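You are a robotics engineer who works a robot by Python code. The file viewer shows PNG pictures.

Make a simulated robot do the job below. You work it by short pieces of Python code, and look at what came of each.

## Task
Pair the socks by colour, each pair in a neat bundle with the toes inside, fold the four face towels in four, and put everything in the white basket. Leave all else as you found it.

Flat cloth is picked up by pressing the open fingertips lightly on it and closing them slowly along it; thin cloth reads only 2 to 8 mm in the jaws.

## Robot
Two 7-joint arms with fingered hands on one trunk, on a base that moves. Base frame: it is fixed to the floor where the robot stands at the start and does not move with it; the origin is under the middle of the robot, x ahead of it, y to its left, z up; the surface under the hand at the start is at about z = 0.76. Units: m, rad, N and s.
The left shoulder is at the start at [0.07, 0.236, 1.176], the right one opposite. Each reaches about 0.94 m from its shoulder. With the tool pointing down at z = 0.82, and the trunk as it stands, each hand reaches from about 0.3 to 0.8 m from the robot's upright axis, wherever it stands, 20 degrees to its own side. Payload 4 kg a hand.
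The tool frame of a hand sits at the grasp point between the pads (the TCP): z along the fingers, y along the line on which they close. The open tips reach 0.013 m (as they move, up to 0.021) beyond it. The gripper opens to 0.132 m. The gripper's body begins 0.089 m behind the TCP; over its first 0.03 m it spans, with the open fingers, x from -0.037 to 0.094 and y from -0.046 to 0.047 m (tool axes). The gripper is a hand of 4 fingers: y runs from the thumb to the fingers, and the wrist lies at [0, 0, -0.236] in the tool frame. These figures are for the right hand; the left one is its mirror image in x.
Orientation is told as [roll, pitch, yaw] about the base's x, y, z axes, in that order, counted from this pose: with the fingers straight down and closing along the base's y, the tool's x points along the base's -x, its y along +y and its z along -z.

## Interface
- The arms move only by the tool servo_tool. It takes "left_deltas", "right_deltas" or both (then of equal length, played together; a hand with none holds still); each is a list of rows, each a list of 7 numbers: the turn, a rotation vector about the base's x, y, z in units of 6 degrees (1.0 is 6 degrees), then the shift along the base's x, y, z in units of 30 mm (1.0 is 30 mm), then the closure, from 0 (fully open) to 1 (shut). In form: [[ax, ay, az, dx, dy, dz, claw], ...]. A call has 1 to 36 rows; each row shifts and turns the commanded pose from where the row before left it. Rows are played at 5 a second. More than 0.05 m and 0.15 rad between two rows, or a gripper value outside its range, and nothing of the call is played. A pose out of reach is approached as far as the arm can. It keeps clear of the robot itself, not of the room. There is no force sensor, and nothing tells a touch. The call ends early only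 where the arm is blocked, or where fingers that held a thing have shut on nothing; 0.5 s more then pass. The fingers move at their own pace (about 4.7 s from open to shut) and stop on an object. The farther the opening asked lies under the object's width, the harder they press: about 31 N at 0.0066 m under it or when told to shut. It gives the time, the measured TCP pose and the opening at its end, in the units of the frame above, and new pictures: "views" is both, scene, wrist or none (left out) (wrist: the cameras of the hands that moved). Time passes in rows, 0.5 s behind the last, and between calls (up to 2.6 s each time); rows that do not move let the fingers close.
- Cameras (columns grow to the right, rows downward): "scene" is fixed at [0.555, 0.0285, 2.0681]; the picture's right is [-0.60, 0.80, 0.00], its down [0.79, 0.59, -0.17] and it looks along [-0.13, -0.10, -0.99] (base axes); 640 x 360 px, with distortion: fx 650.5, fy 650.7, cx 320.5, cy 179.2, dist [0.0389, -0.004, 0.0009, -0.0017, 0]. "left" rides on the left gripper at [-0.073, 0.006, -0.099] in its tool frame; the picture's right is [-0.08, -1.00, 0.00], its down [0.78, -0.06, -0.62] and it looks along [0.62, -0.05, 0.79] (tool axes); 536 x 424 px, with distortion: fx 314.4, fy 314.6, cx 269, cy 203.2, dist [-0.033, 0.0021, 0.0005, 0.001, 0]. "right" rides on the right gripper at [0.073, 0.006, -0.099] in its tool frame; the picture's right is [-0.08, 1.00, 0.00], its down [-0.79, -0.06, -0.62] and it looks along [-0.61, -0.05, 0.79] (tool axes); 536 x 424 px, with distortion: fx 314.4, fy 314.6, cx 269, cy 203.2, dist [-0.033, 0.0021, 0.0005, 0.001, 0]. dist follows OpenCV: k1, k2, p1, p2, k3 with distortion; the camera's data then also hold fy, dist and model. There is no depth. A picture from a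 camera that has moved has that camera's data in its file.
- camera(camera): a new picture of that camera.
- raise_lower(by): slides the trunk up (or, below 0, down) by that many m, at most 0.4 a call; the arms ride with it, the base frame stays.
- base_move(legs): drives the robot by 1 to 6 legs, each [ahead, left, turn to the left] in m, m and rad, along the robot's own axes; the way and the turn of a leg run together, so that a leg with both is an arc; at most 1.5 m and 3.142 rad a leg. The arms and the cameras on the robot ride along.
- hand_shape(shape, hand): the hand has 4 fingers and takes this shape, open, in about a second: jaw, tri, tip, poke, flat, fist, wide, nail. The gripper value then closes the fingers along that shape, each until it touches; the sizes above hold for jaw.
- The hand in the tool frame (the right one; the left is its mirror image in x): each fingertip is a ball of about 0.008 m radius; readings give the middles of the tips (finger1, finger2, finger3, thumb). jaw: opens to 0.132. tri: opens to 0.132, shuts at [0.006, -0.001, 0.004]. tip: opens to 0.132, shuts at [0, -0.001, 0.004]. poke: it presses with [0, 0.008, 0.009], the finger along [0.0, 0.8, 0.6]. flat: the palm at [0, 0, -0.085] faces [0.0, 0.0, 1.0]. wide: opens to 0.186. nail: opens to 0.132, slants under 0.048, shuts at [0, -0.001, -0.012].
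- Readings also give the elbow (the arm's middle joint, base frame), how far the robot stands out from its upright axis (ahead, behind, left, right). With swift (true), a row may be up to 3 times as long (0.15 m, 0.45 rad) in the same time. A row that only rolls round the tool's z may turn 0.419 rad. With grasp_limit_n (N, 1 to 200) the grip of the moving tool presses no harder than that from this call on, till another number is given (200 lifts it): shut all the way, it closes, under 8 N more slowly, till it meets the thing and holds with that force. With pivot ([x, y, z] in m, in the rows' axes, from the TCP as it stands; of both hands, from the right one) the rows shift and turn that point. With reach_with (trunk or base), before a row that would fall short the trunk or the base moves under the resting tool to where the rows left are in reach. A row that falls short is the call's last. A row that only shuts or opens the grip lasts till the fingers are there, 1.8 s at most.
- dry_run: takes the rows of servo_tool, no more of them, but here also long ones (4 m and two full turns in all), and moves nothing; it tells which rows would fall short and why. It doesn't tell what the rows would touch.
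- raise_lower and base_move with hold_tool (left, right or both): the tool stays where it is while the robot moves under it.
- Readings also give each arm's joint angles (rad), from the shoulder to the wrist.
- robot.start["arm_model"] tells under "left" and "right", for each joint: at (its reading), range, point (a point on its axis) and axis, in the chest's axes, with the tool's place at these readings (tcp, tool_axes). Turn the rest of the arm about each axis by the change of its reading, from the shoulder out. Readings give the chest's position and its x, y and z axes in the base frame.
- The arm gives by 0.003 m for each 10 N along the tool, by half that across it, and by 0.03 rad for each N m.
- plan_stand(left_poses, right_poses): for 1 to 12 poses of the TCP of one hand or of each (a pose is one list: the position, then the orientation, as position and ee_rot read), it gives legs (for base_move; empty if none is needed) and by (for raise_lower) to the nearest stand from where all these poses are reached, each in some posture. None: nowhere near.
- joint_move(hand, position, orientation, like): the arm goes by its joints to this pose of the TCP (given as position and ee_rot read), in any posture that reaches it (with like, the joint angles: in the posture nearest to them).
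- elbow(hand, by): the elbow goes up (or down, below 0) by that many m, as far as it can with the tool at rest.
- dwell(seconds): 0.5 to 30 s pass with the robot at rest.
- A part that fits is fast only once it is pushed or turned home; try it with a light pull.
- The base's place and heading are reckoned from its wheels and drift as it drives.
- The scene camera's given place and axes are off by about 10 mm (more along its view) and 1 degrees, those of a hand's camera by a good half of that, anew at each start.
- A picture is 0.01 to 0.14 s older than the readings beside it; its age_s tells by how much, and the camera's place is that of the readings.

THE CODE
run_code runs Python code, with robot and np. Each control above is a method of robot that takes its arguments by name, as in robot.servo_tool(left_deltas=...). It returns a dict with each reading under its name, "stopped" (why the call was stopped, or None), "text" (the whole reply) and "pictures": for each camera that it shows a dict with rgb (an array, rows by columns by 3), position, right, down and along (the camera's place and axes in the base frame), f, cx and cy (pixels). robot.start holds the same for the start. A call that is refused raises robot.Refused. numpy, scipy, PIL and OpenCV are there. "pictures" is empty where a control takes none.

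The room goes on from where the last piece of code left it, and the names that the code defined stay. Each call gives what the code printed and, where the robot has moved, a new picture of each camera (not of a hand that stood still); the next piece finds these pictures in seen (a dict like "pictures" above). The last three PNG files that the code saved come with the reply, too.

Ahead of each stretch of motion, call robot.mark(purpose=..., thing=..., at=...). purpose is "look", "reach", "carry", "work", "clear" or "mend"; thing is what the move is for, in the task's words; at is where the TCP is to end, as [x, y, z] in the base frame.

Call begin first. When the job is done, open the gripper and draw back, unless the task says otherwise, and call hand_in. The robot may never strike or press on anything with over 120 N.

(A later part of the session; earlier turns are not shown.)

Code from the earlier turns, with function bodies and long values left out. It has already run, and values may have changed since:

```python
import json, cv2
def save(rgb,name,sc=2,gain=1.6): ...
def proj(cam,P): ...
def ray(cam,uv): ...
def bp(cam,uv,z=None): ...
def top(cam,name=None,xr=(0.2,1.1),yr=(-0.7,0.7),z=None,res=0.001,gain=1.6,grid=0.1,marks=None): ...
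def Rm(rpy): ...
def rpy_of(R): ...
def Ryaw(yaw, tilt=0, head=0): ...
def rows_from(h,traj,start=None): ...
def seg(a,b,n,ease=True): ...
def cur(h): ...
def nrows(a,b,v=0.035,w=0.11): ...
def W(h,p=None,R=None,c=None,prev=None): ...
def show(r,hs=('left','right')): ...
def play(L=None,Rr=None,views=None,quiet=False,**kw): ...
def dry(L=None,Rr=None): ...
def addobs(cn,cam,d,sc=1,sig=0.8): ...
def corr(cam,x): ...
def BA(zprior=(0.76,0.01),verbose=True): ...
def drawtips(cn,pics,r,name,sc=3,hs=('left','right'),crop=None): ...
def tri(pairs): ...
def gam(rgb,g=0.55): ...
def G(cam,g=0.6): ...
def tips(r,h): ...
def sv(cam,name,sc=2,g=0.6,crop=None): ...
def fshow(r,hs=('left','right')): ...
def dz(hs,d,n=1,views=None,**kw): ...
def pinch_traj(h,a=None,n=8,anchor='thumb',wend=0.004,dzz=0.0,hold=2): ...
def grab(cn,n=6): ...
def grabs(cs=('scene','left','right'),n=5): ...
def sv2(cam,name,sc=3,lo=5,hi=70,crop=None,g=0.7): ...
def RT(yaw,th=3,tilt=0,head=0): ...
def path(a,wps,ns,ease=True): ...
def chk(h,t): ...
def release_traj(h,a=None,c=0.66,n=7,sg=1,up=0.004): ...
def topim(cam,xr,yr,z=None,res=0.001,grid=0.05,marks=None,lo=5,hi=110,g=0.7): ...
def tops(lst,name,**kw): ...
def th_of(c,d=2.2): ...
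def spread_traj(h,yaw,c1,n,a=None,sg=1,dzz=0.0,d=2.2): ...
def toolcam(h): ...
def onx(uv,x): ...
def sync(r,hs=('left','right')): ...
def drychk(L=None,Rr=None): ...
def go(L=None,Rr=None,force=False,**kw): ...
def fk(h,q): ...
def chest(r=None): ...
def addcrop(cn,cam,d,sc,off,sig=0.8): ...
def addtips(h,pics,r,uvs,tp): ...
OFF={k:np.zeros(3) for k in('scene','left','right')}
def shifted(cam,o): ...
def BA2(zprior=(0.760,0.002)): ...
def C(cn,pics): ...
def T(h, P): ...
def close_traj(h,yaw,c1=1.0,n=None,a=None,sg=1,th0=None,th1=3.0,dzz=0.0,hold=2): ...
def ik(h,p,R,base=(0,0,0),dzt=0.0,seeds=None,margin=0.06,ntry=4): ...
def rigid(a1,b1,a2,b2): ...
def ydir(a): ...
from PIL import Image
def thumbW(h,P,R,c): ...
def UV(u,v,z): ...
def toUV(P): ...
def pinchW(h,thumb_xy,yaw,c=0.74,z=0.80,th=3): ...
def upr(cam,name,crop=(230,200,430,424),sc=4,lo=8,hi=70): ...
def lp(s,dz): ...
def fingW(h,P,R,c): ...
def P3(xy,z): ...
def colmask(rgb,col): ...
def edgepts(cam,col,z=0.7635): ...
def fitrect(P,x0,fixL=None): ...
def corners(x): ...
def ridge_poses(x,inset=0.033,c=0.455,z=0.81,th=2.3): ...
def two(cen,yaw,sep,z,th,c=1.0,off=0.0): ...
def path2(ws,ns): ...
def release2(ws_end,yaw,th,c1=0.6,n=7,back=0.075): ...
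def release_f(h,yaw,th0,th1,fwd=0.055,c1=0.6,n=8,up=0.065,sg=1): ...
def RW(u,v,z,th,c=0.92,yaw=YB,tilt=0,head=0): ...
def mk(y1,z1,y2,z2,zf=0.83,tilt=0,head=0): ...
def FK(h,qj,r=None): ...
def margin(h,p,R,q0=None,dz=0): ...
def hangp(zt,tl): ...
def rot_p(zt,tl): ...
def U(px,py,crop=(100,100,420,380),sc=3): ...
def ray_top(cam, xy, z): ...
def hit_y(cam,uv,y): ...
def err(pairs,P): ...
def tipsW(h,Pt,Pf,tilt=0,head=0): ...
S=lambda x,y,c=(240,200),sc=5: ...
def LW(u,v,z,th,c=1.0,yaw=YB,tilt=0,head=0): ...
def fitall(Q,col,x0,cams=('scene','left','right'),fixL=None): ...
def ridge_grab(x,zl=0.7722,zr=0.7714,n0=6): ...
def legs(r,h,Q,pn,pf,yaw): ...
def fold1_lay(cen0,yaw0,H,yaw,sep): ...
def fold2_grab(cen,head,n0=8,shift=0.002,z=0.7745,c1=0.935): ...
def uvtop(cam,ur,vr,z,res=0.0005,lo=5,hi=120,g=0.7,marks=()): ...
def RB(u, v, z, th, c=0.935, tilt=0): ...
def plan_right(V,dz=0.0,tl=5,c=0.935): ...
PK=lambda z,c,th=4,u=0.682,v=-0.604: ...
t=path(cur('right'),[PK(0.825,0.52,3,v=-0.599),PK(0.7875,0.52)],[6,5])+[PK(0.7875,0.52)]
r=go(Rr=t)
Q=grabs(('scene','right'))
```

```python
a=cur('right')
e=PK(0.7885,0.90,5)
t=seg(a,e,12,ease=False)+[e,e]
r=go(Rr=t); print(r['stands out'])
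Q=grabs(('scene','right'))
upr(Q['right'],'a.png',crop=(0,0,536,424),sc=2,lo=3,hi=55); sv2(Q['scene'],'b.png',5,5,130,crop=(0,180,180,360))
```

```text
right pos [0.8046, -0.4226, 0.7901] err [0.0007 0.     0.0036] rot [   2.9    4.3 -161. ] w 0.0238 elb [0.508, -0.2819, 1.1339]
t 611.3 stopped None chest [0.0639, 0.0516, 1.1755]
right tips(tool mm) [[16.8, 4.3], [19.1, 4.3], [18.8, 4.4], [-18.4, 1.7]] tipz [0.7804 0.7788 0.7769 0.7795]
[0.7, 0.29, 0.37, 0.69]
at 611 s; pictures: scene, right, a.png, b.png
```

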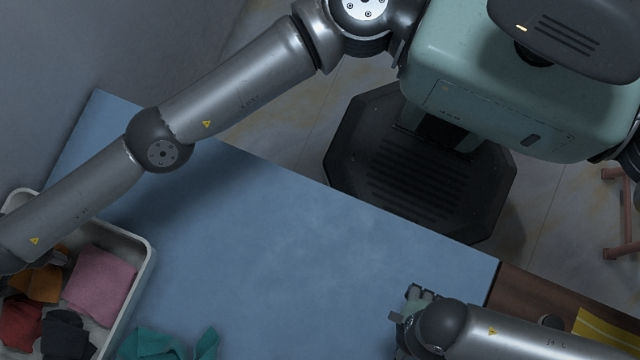

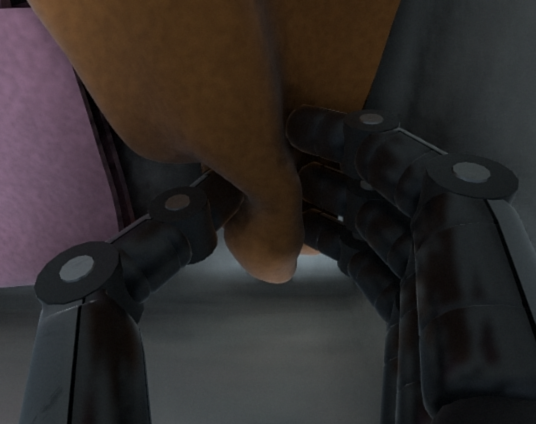

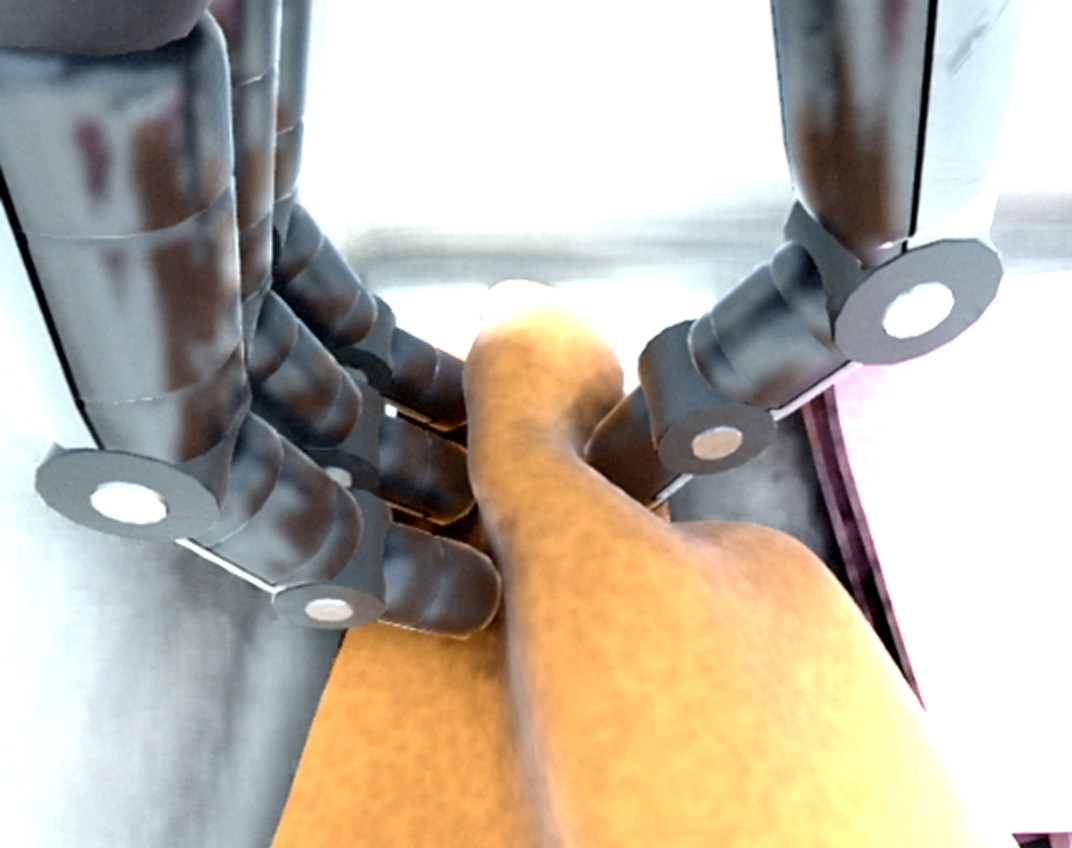

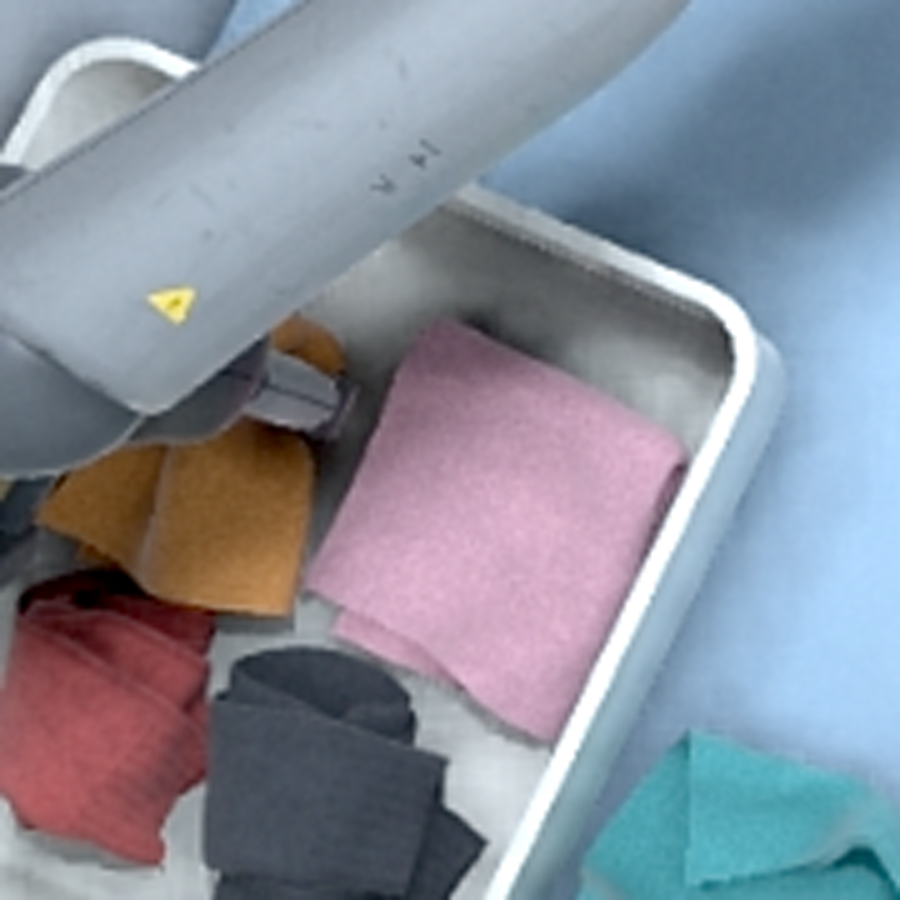

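```python
a=cur('right')
e=RW(0.68,-0.598,0.852,4,0.90,yaw=-161,tilt=14,head=19)
r=go(Rr=seg(a,e,7)+[e,e]); print(r['stands out'])
Q=grabs(('scene','right'))
upr(Q['right'],'a.png',crop=(0,0,536,424),sc=2,lo=3,hi=65); sv2(Q['scene'],'b.png',5,5,130,crop=(0,180,180,360))
```

```text
right pos [0.8016, -0.4165, 0.8504] err [0.0011 0.0008 0.0004] rot [   1.3   13.9 -161.3] w 0.0197 elb [0.444, -0.3929, 1.1641]
t 613.9 stopped None chest [0.0647, 0.0506, 1.1748]
right tips(tool mm) [[14.9, 3.6], [19.1, 4.3], [16.2, 3.7], [-17.1, 3.3]] tipz [0.8445 0.8388 0.8337 0.8387]
[0.68, 0.29, 0.37, 0.69]
at 615 s; pictures: scene, right, a.png, b.png
```

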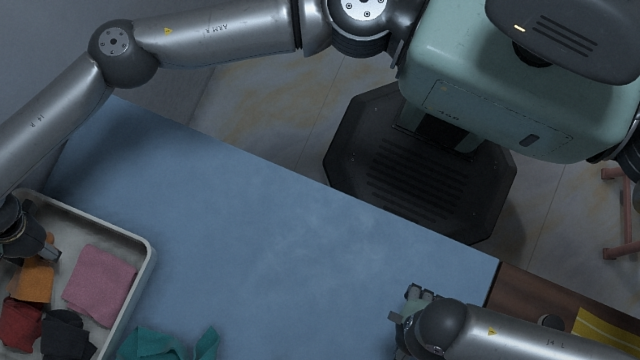

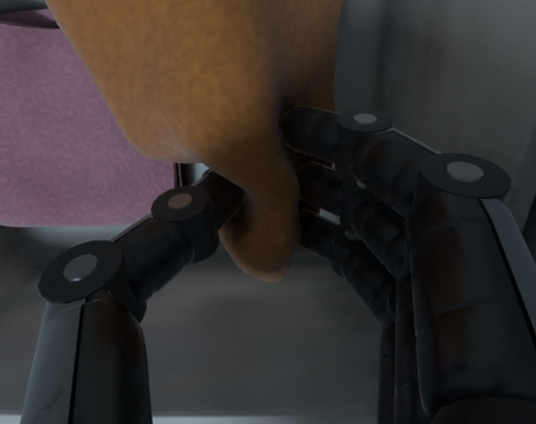

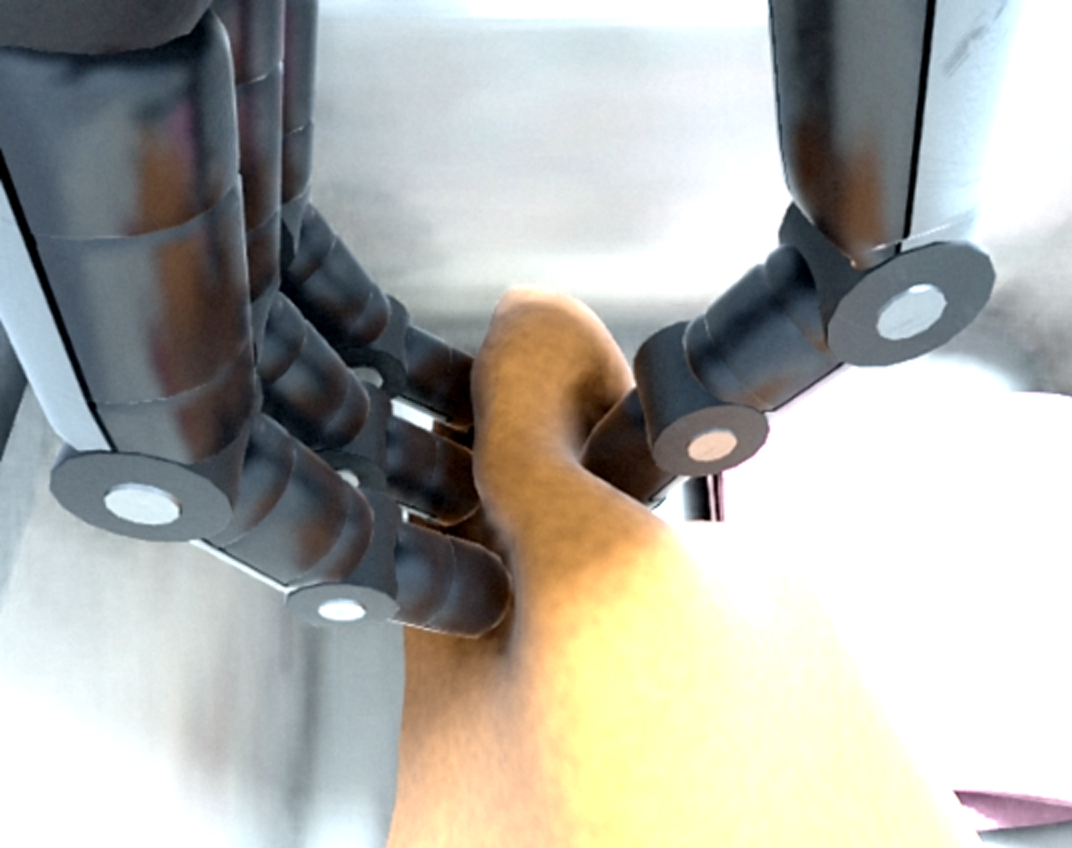

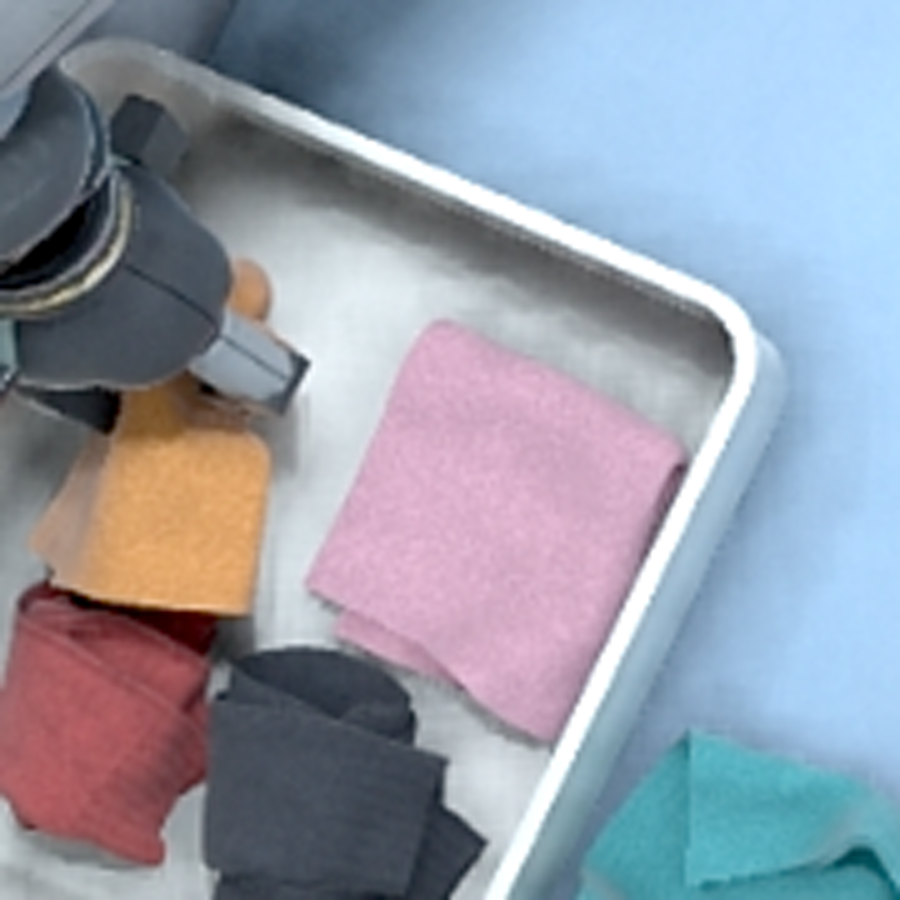

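```python
a=cur('right'); aL=cur('left')
e=RW(0.68,-0.585,0.945,2,0.90,yaw=-161,tilt=18,head=19)
eL=LW(0.60,-0.04,0.875,0,0.3,yaw=108,tilt=32,head=-72)
r=go(L=seg(aL,eL,9),Rr=seg(a,e,9)+[e]); print(r['stands out'])
Q=grabs(n=9)
uv=proj(C('left',Q),UV(0.72,-0.585,0.94)[None])[0]; print(uv)
u0,v0=int(uv[0]),int(uv[1])
upr(Q['left'],'a.png',crop=(max(0,u0-70),max(0,v0-60),u0+70,min(424,v0+60)),sc=8,lo=3,hi=70); sv2(Q['left'],'b.png',2,5,80)
```

```text
left pos [0.5878, 0.0991, 0.8753] err [ 0.     -0.0021  0.0013] rot [  0.2  31.6 107.9] w 0.0911 elb [0.367, 0.4781, 1.213]
right pos [0.7985, -0.404, 0.9439] err [0.001  0.0006 0.0009] rot [  -0.3   17.7 -161.1] w 0.0197 elb [0.426, -0.41, 1.2011]
t 617.0 stopped None chest [0.0649, 0.0507, 1.1711]
left tips(tool mm) [[54.3, 5.4], [54.1, 6.0], [53.9, 6.3], [-55.3, 3.6]] tipz [0.8506 0.8622 0.8739 0.8639]
right tips(tool mm) [[14.9, 3.6], [17.4, 4.9], [15.0, 3.5], [-17.1, 3.3]] tipz [0.9391 0.931  0.9256 0.9327]
[0.67, 0.29, 0.41, 0.68]
[293.66502361 330.54709233]
at 617 s; pictures: scene, right, left, a.png, b.png
```

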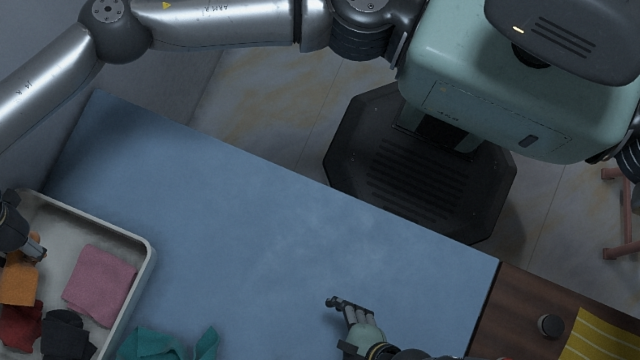

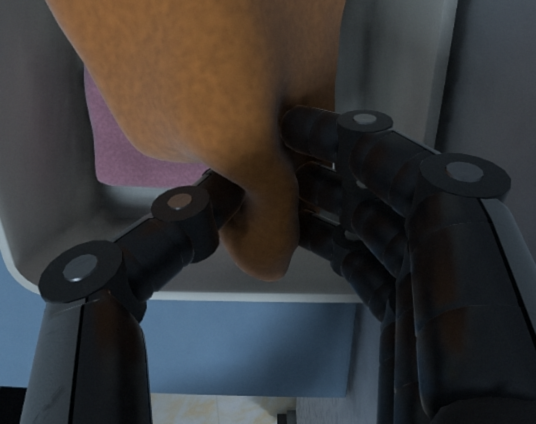

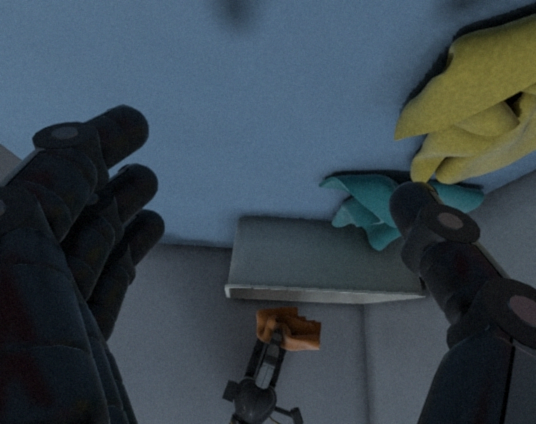

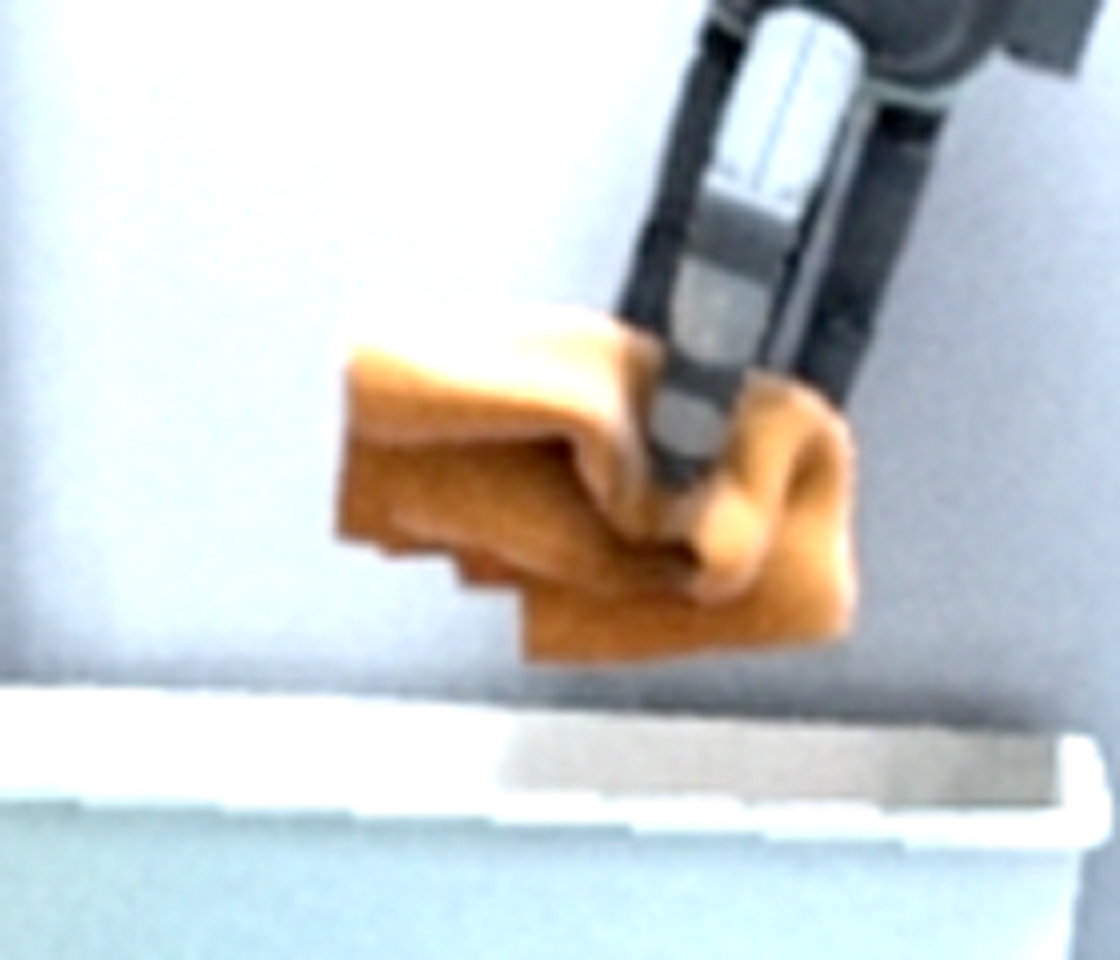

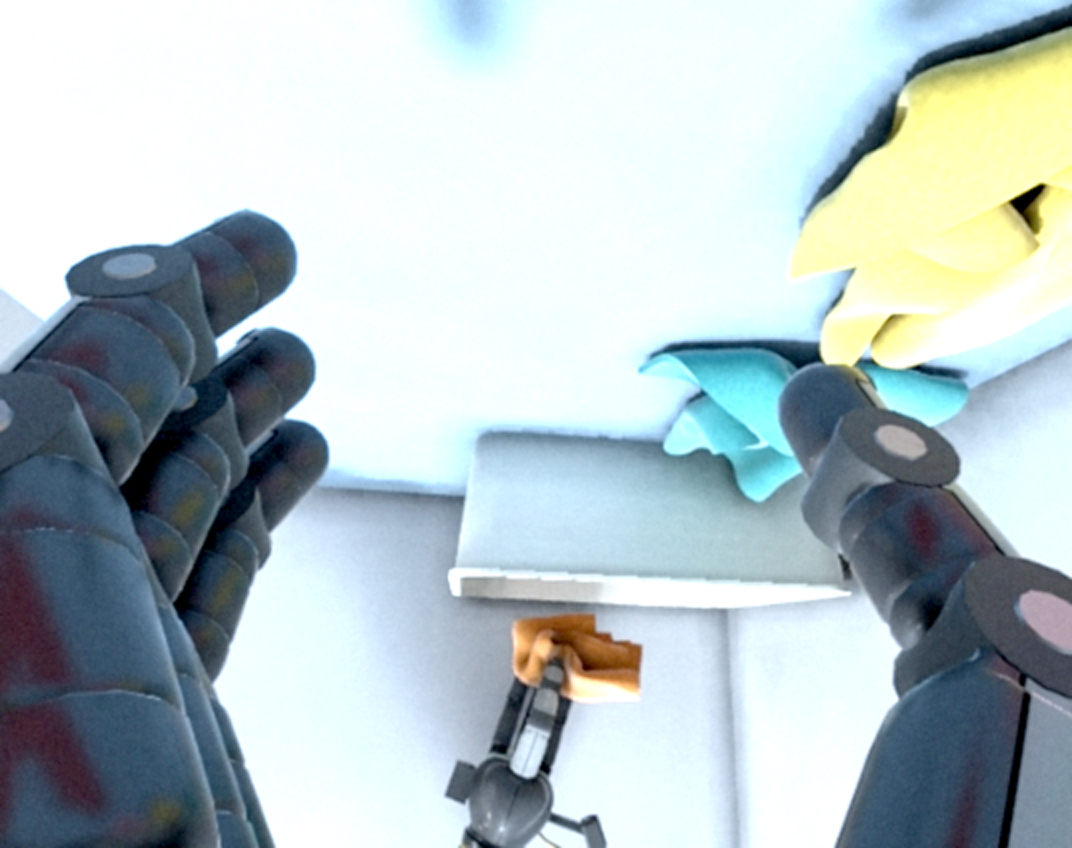

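```python
a=cur('right')
def PK(u,v,z,c,th,tl): return RW(u,v,z,th,c,yaw=-162,tilt=tl,head=18)
t=path(a,[PK(0.692,-0.612,0.87,0.9,14,16),PK(0.69,-0.617,0.825,0.9,14,13),PK(0.68,-0.61,0.805,0.9,10,9),PK(0.672,-0.604,0.7895,0.9,5,4.5)],[5,3,3,3])
robot.mark(purpose='carry',thing='orange face towel',at=list(np.round(t[-1][0],3)))
r=go(Rr=t); print(r['stands out'])
Q=grabs(('scene','right'))
upr(Q['right'],'a.png',crop=(0,0,536,424),sc=2,lo=3,hi=55); sv2(Q['scene'],'b.png',5,5,130,crop=(0,180,180,360))
```

```text
right pos [0.7973, -0.4256, 0.7913] err [ 0.0031 -0.0006  0.0038] rot [   2.7    4.4 -162.1] w 0.0194 elb [0.503, -0.296, 1.1389]
t 620.3 stopped None chest [0.0645, 0.052, 1.1707]
right tips(tool mm) [[14.9, 4.4], [17.4, 4.9], [15.0, 3.5], [-15.7, 2.0]] tipz [0.7814 0.7792 0.7788 0.7806]
[0.7, 0.29, 0.41, 0.69]
at 620 s; pictures: scene, right, a.png, b.png
```

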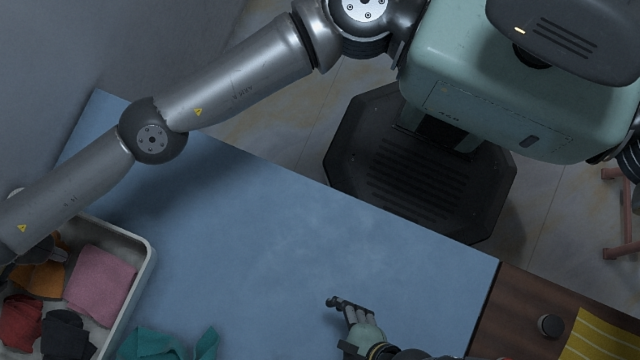

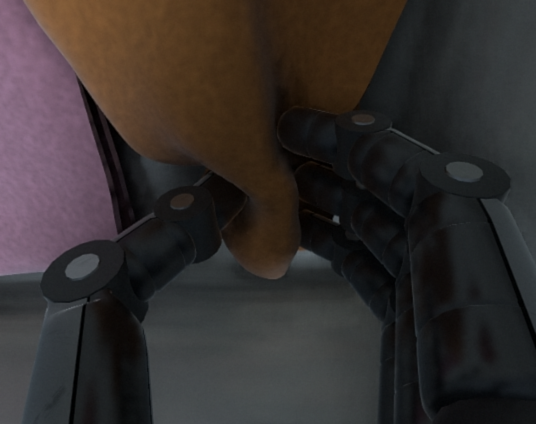

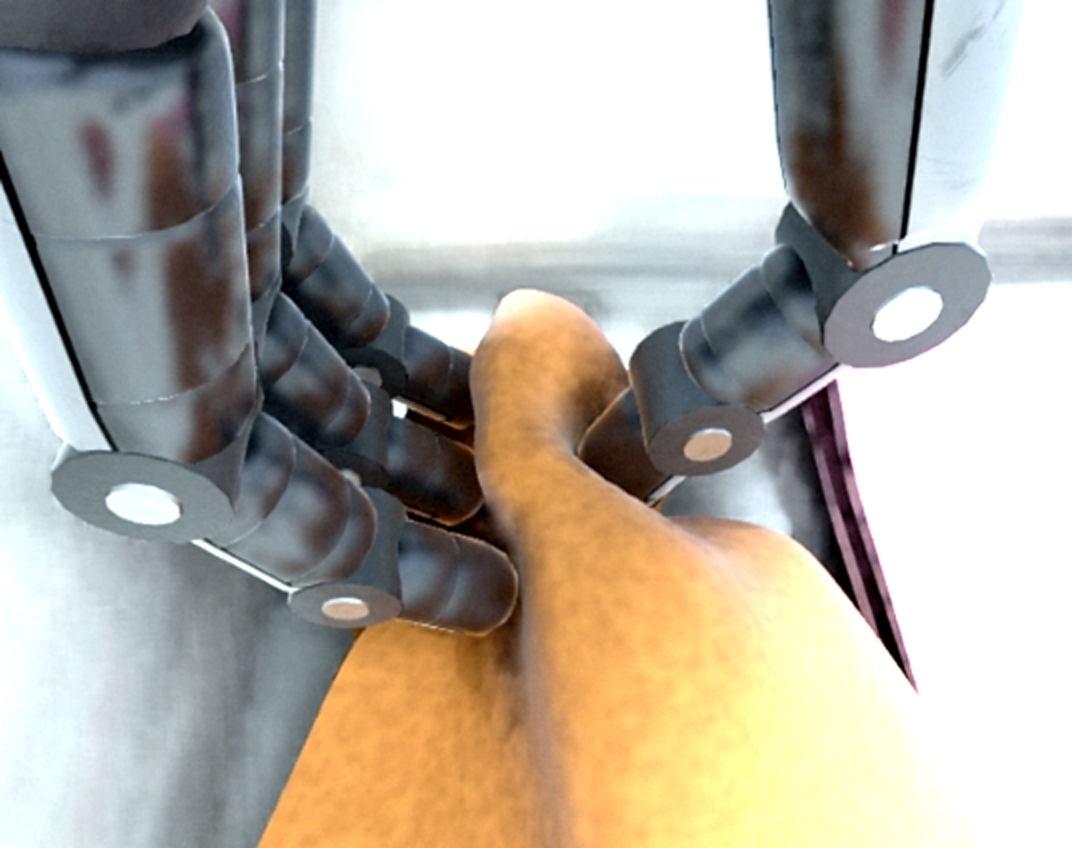

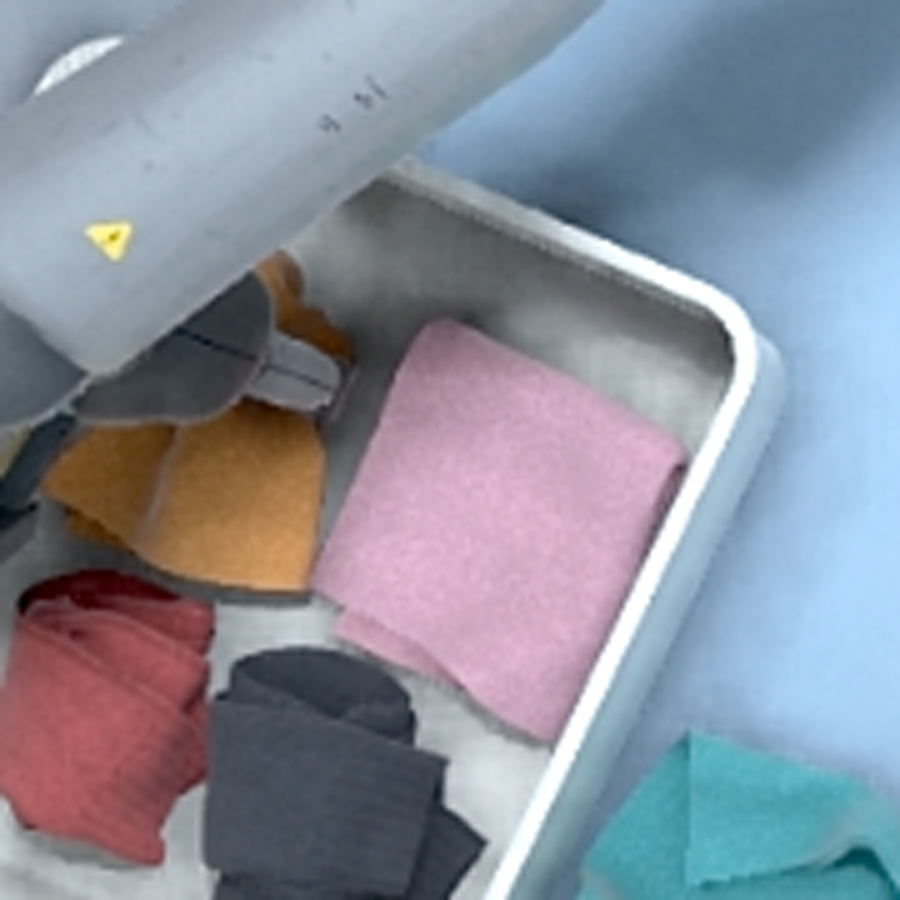

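```python
a=cur('right')
e=PK(0.674,-0.604,0.7895,0.53,4,4.5)
t=seg(a,e,11,ease=False)+[e]
t+=path(e,[PK(0.676,-0.598,0.83,0.53,4,6),RW(0.70,-0.54,0.905,2,0.45,yaw=-135,tilt=10,head=10)],[3,6])
robot.mark(purpose='clear',thing='orange face towel',at=list(np.round(t[-1][0],3)))
r=go(Rr=t); print(r['stands out'])
Q=grabs(('scene','right'))
upr(Q['right'],'a.png',crop=(0,0,536,424),sc=2,lo=3,hi=75); sv2(Q['scene'],'b.png',5,5,130,crop=(0,180,180,360))
```

```text
right pos [0.8075, -0.3559, 0.9034] err [0.0011 0.0003 0.0004] rot [   5.4    7.8 -134.9] w 0.0707 elb [0.467, -0.359, 1.2151]
t 625.1 stopped None chest [0.0647, 0.0511, 1.1709]
right tips(tool mm) [[43.5, 5.2], [43.5, 5.2], [43.5, 5.0], [-45.2, 3.5]] tipz [0.8974 0.8944 0.8914 0.8877]
[0.7, 0.29, 0.41, 0.65]
at 625 s; pictures: scene, right, a.png, b.png
```

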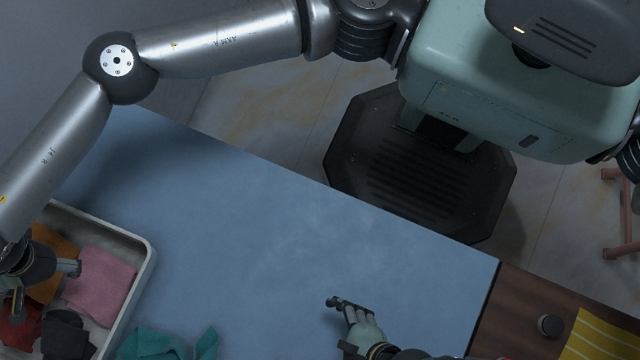

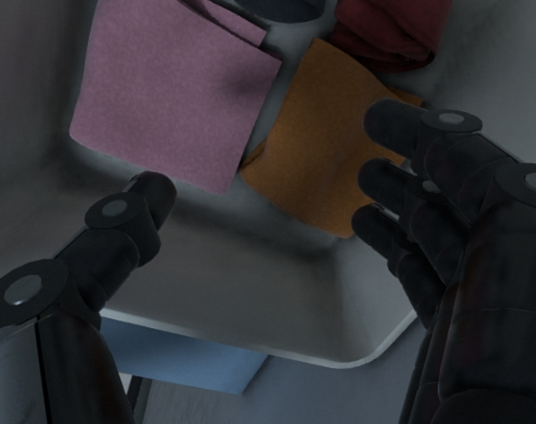

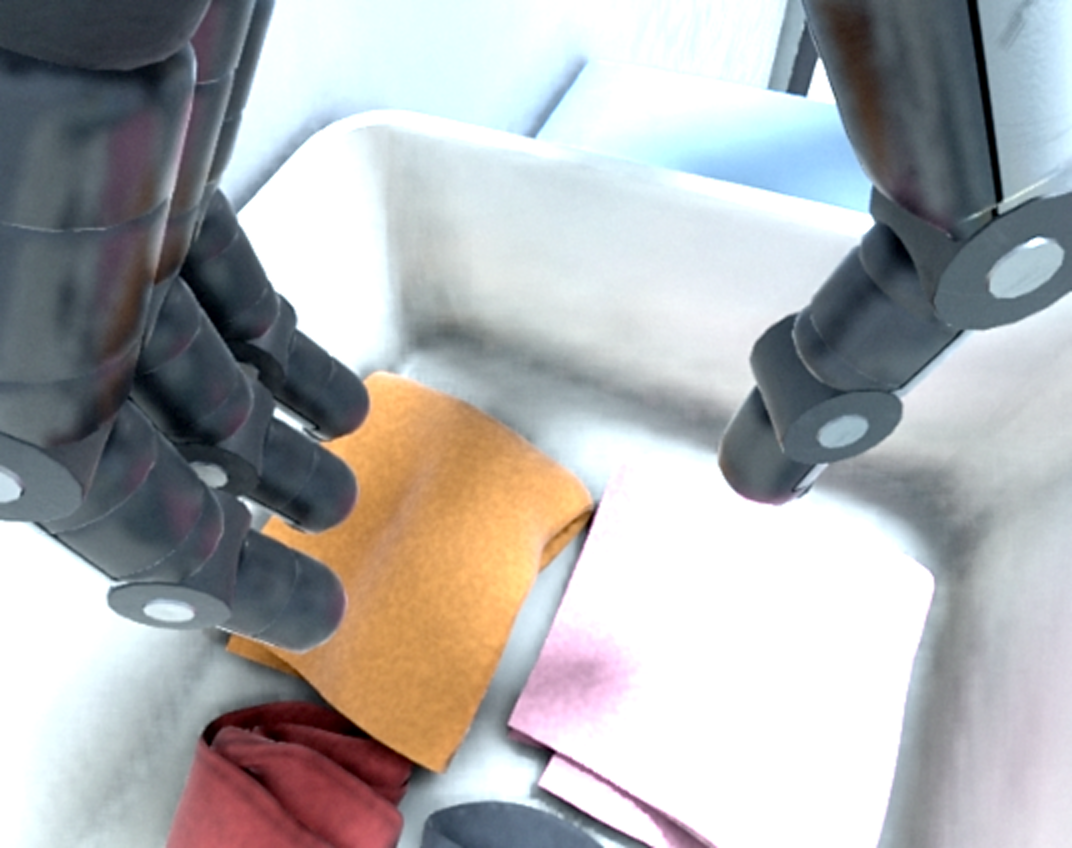

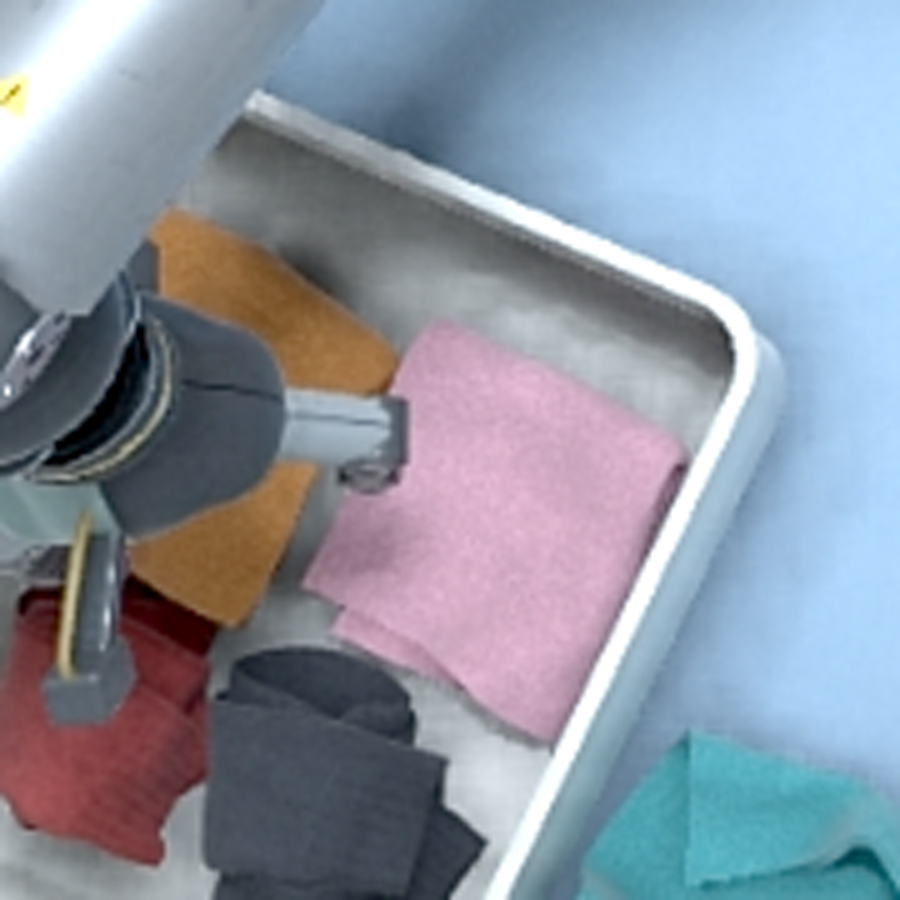

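```python
a=cur('right')
e=RW(0.70,-0.385,0.915,2,0.35,yaw=-76.5,tilt=8,head=-76.5)
t=seg(a,e,10)
robot.mark(purpose='reach',thing='teal face towel',at=[0.73,-0.09,0.78])
r=go(Rr=t)
Q=grabs(('scene','right'),n=9)
uv=proj(C('right',Q),UV(0.70,-0.60,0.78)[None])[0]; print(uv); u0,v0=int(uv[0]),int(uv[1])
upr(Q['right'],'a.png',crop=(u0-100,v0-70,u0+100,v0+90),sc=6,lo=3,hi=75)
Image.fromarray(uvtop(C('scene',Q),(0.58,0.88),(-0.72,-0.40),0.78,res=0.0004)).save('b.png')
```

```text
right pos [0.7708, -0.2048, 0.914] err [0.0005 0.0007 0.001 ] rot [ -0.4  -8.1 -76.4] w 0.0843 elb [0.4971, -0.276, 1.271]
t 627.5 stopped None chest [0.065, 0.052, 1.1711]
right tips(tool mm) [[49.7, 4.9], [50.6, 5.6], [50.0, 4.7], [-51.9, 3.8]] tipz [0.8975 0.9001 0.9042 0.9026]
[278.04801088 245.8209235 ]
at 627 s; pictures: scene, right, a.png, b.png
```

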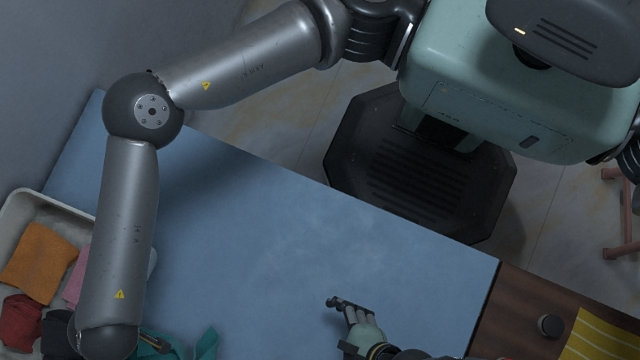

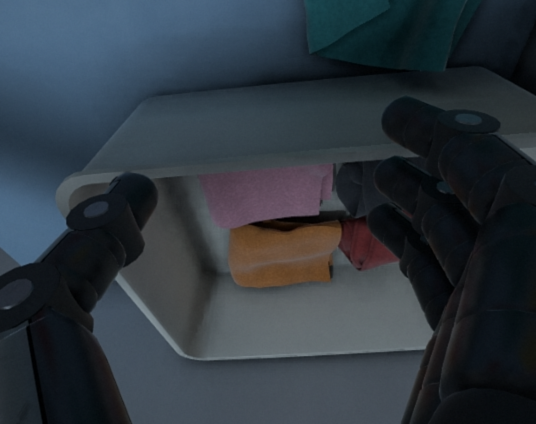

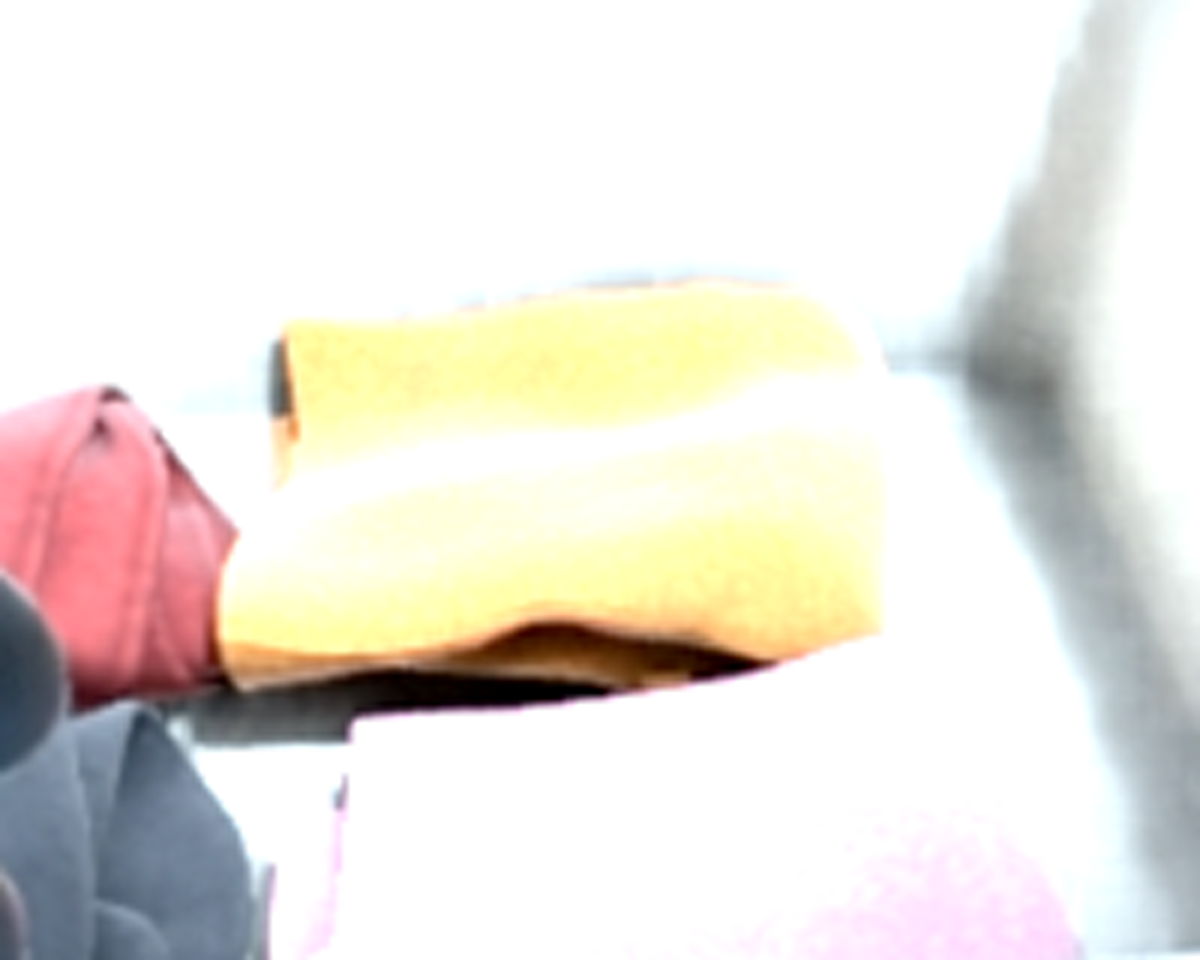

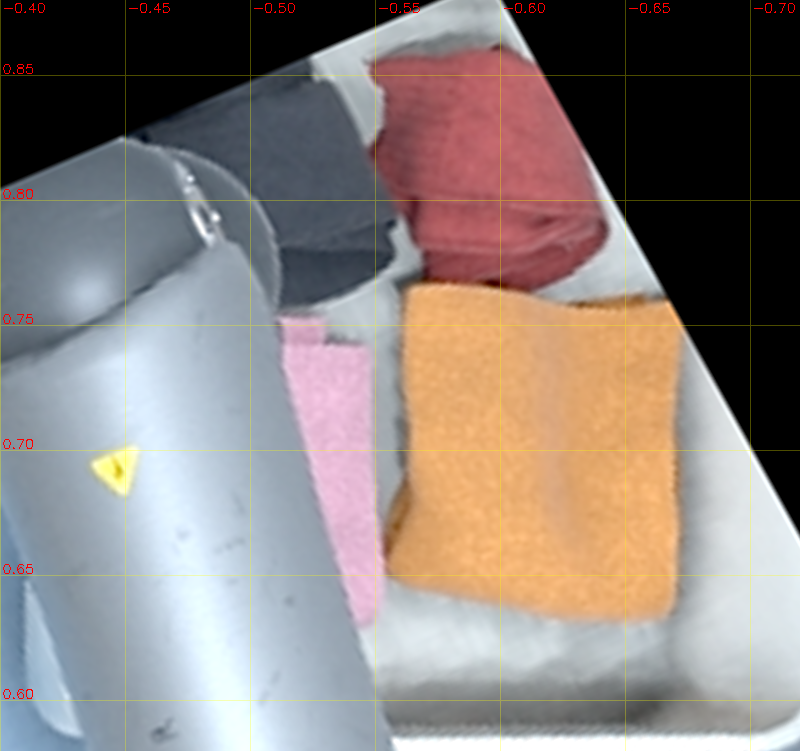

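```python
Q=grabs(('scene','right'),n=25)
upr(Q['right'],'a.png',crop=(215,205,355,300),sc=9,lo=0,hi=85)
im=Q['right']['rgb'][210:245,225:350][::-1,::-1].astype(np.float32); Image.fromarray(cv2.resize((255*np.clip(im/45,0,1)**0.55).astype(np.uint8),None,fx=10,fy=10,interpolation=cv2.INTER_CUBIC)).save('b.png')
cr,cs=C('right',Q),C('scene',Q); cp=(u0-100,v0-70,u0+100,v0+90)
for n,p1,s in (('far-left',(225,640),(0.765,-0.562)),('far-right top',(288,325),(0.760,-0.675)),('near-left',(878,630),(0.65,-0.556)),('notch',(550,620),(0.70,-0.563)),('pink corner',(352,718),(0.742,-0.548))):
    prs=[(cr,U(*p1,crop=cp,sc=6)),(cs,proj(cs,UV(s[0],s[1],0.78)[None])[0])]; P=tri(prs); print(n,toUV(P).round(3),P[2].round(4),err(prs,P))
```

```text
far-left [ 0.764 -0.557] 0.7933 [1.6, 0.9]
far-right top [ 0.761 -0.672] 0.787 [1.9, 1.4]
near-left [ 0.651 -0.554] 0.7891 [1.7, 1.0]
notch [ 0.704 -0.561] 0.7892 [5.2, 3.1]
pink corner [ 0.743 -0.547] 0.7821 [1.7, 0.9]
at 627 s; pictures: a.png, b.png
```

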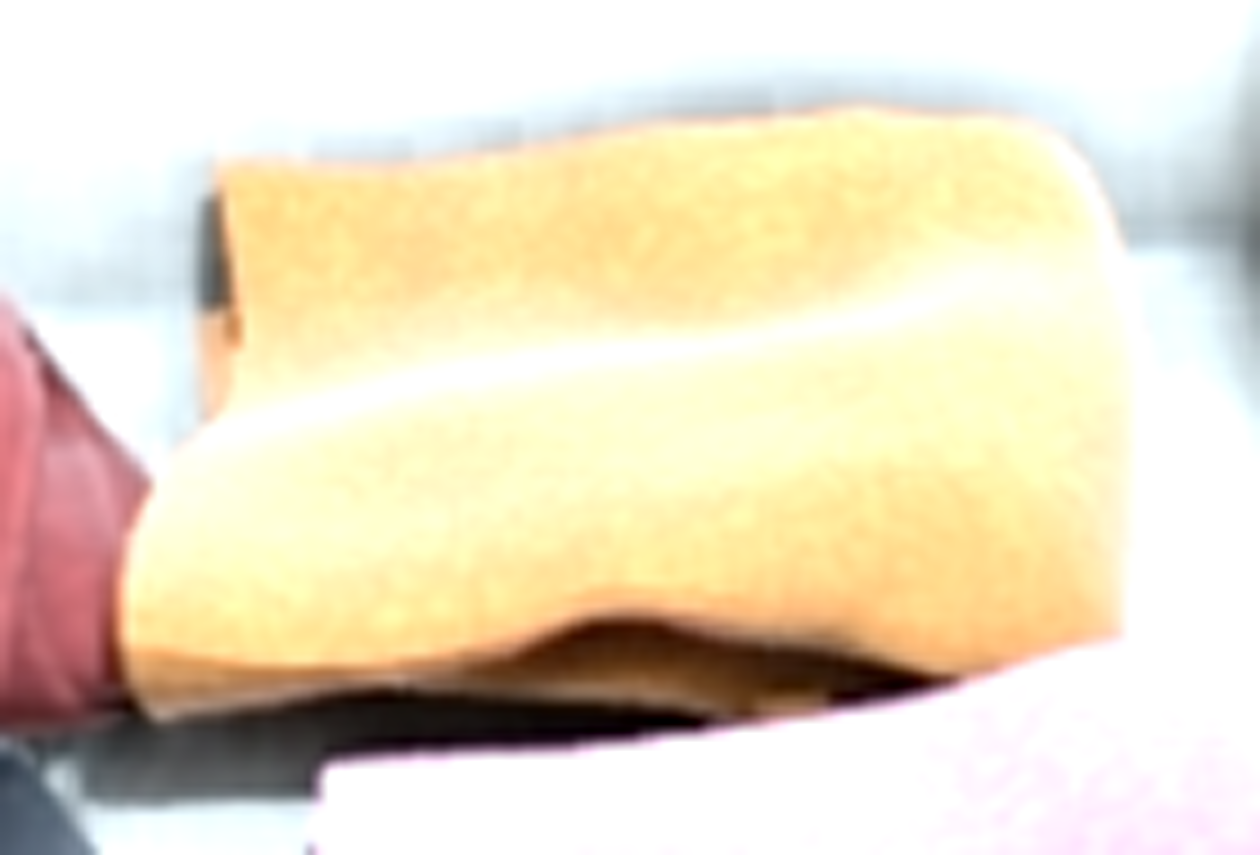

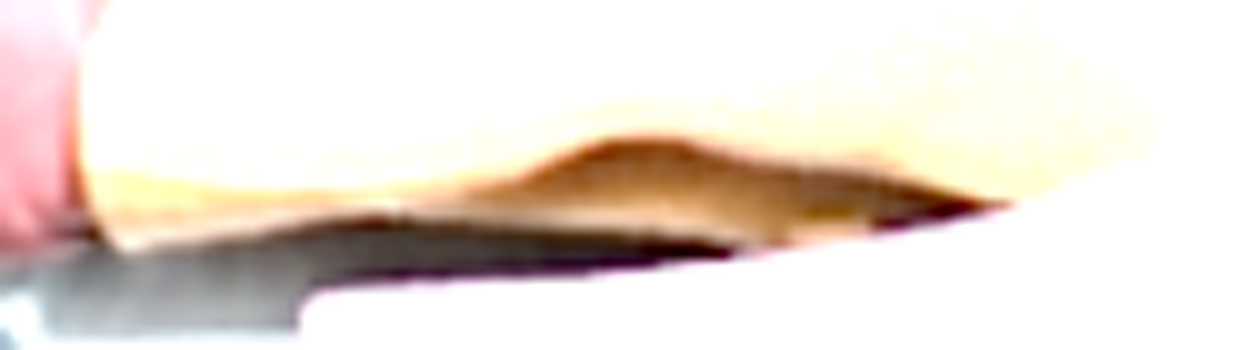

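```python
a=cur('right')
Rt=RT(-76.5,26,-4,-76.5)
TW=lambda u,v,z: thumbW('right',UV(u,v,z),Rt,0.82)
t=path(a,[TW(0.725,-0.53,0.895),TW(0.728,-0.583,0.83),TW(0.728,-0.581,0.7875)],[6,5,5])
robot.mark(purpose='mend',thing='orange face towel',at=list(np.round(t[-1][0],3)))
r=go(Rr=t+[t[-1]]); print(r['stands out']); print(np.c_[toUV(tips(r,'right')+OFF['right']),tips(r,'right')[:,2]].round(4))
Q=grabs(('scene','right'))
upr(Q['right'],'a.png',crop=(0,0,536,424),sc=2,lo=3,hi=65); sv2(Q['scene'],'b.png',5,5,130,crop=(0,180,180,360))
```

```text
right pos [0.8625, -0.3874, 0.7988] err [ 0.0012 -0.      0.0017] rot [ 23.5   3.9 -76.6] w 0.0231 elb [0.465, -0.3671, 1.1639]
t 631.0 stopped None chest [0.0646, 0.051, 1.1709]
right tips(tool mm) [[19.0, 5.1], [20.6, 5.4], [20.0, 5.0], [-20.2, 2.7]] tipz [0.7952 0.7941 0.7926 0.7803]
[0.72, 0.29, 0.41, 0.67]
[[ 0.7673 -0.5617  0.8032]
 [ 0.7689 -0.5837  0.8021]
 [ 0.7681 -0.6076  0.8006]
 [ 0.7304 -0.5832  0.7883]]
at 631 s; pictures: scene, right, a.png, b.png
```

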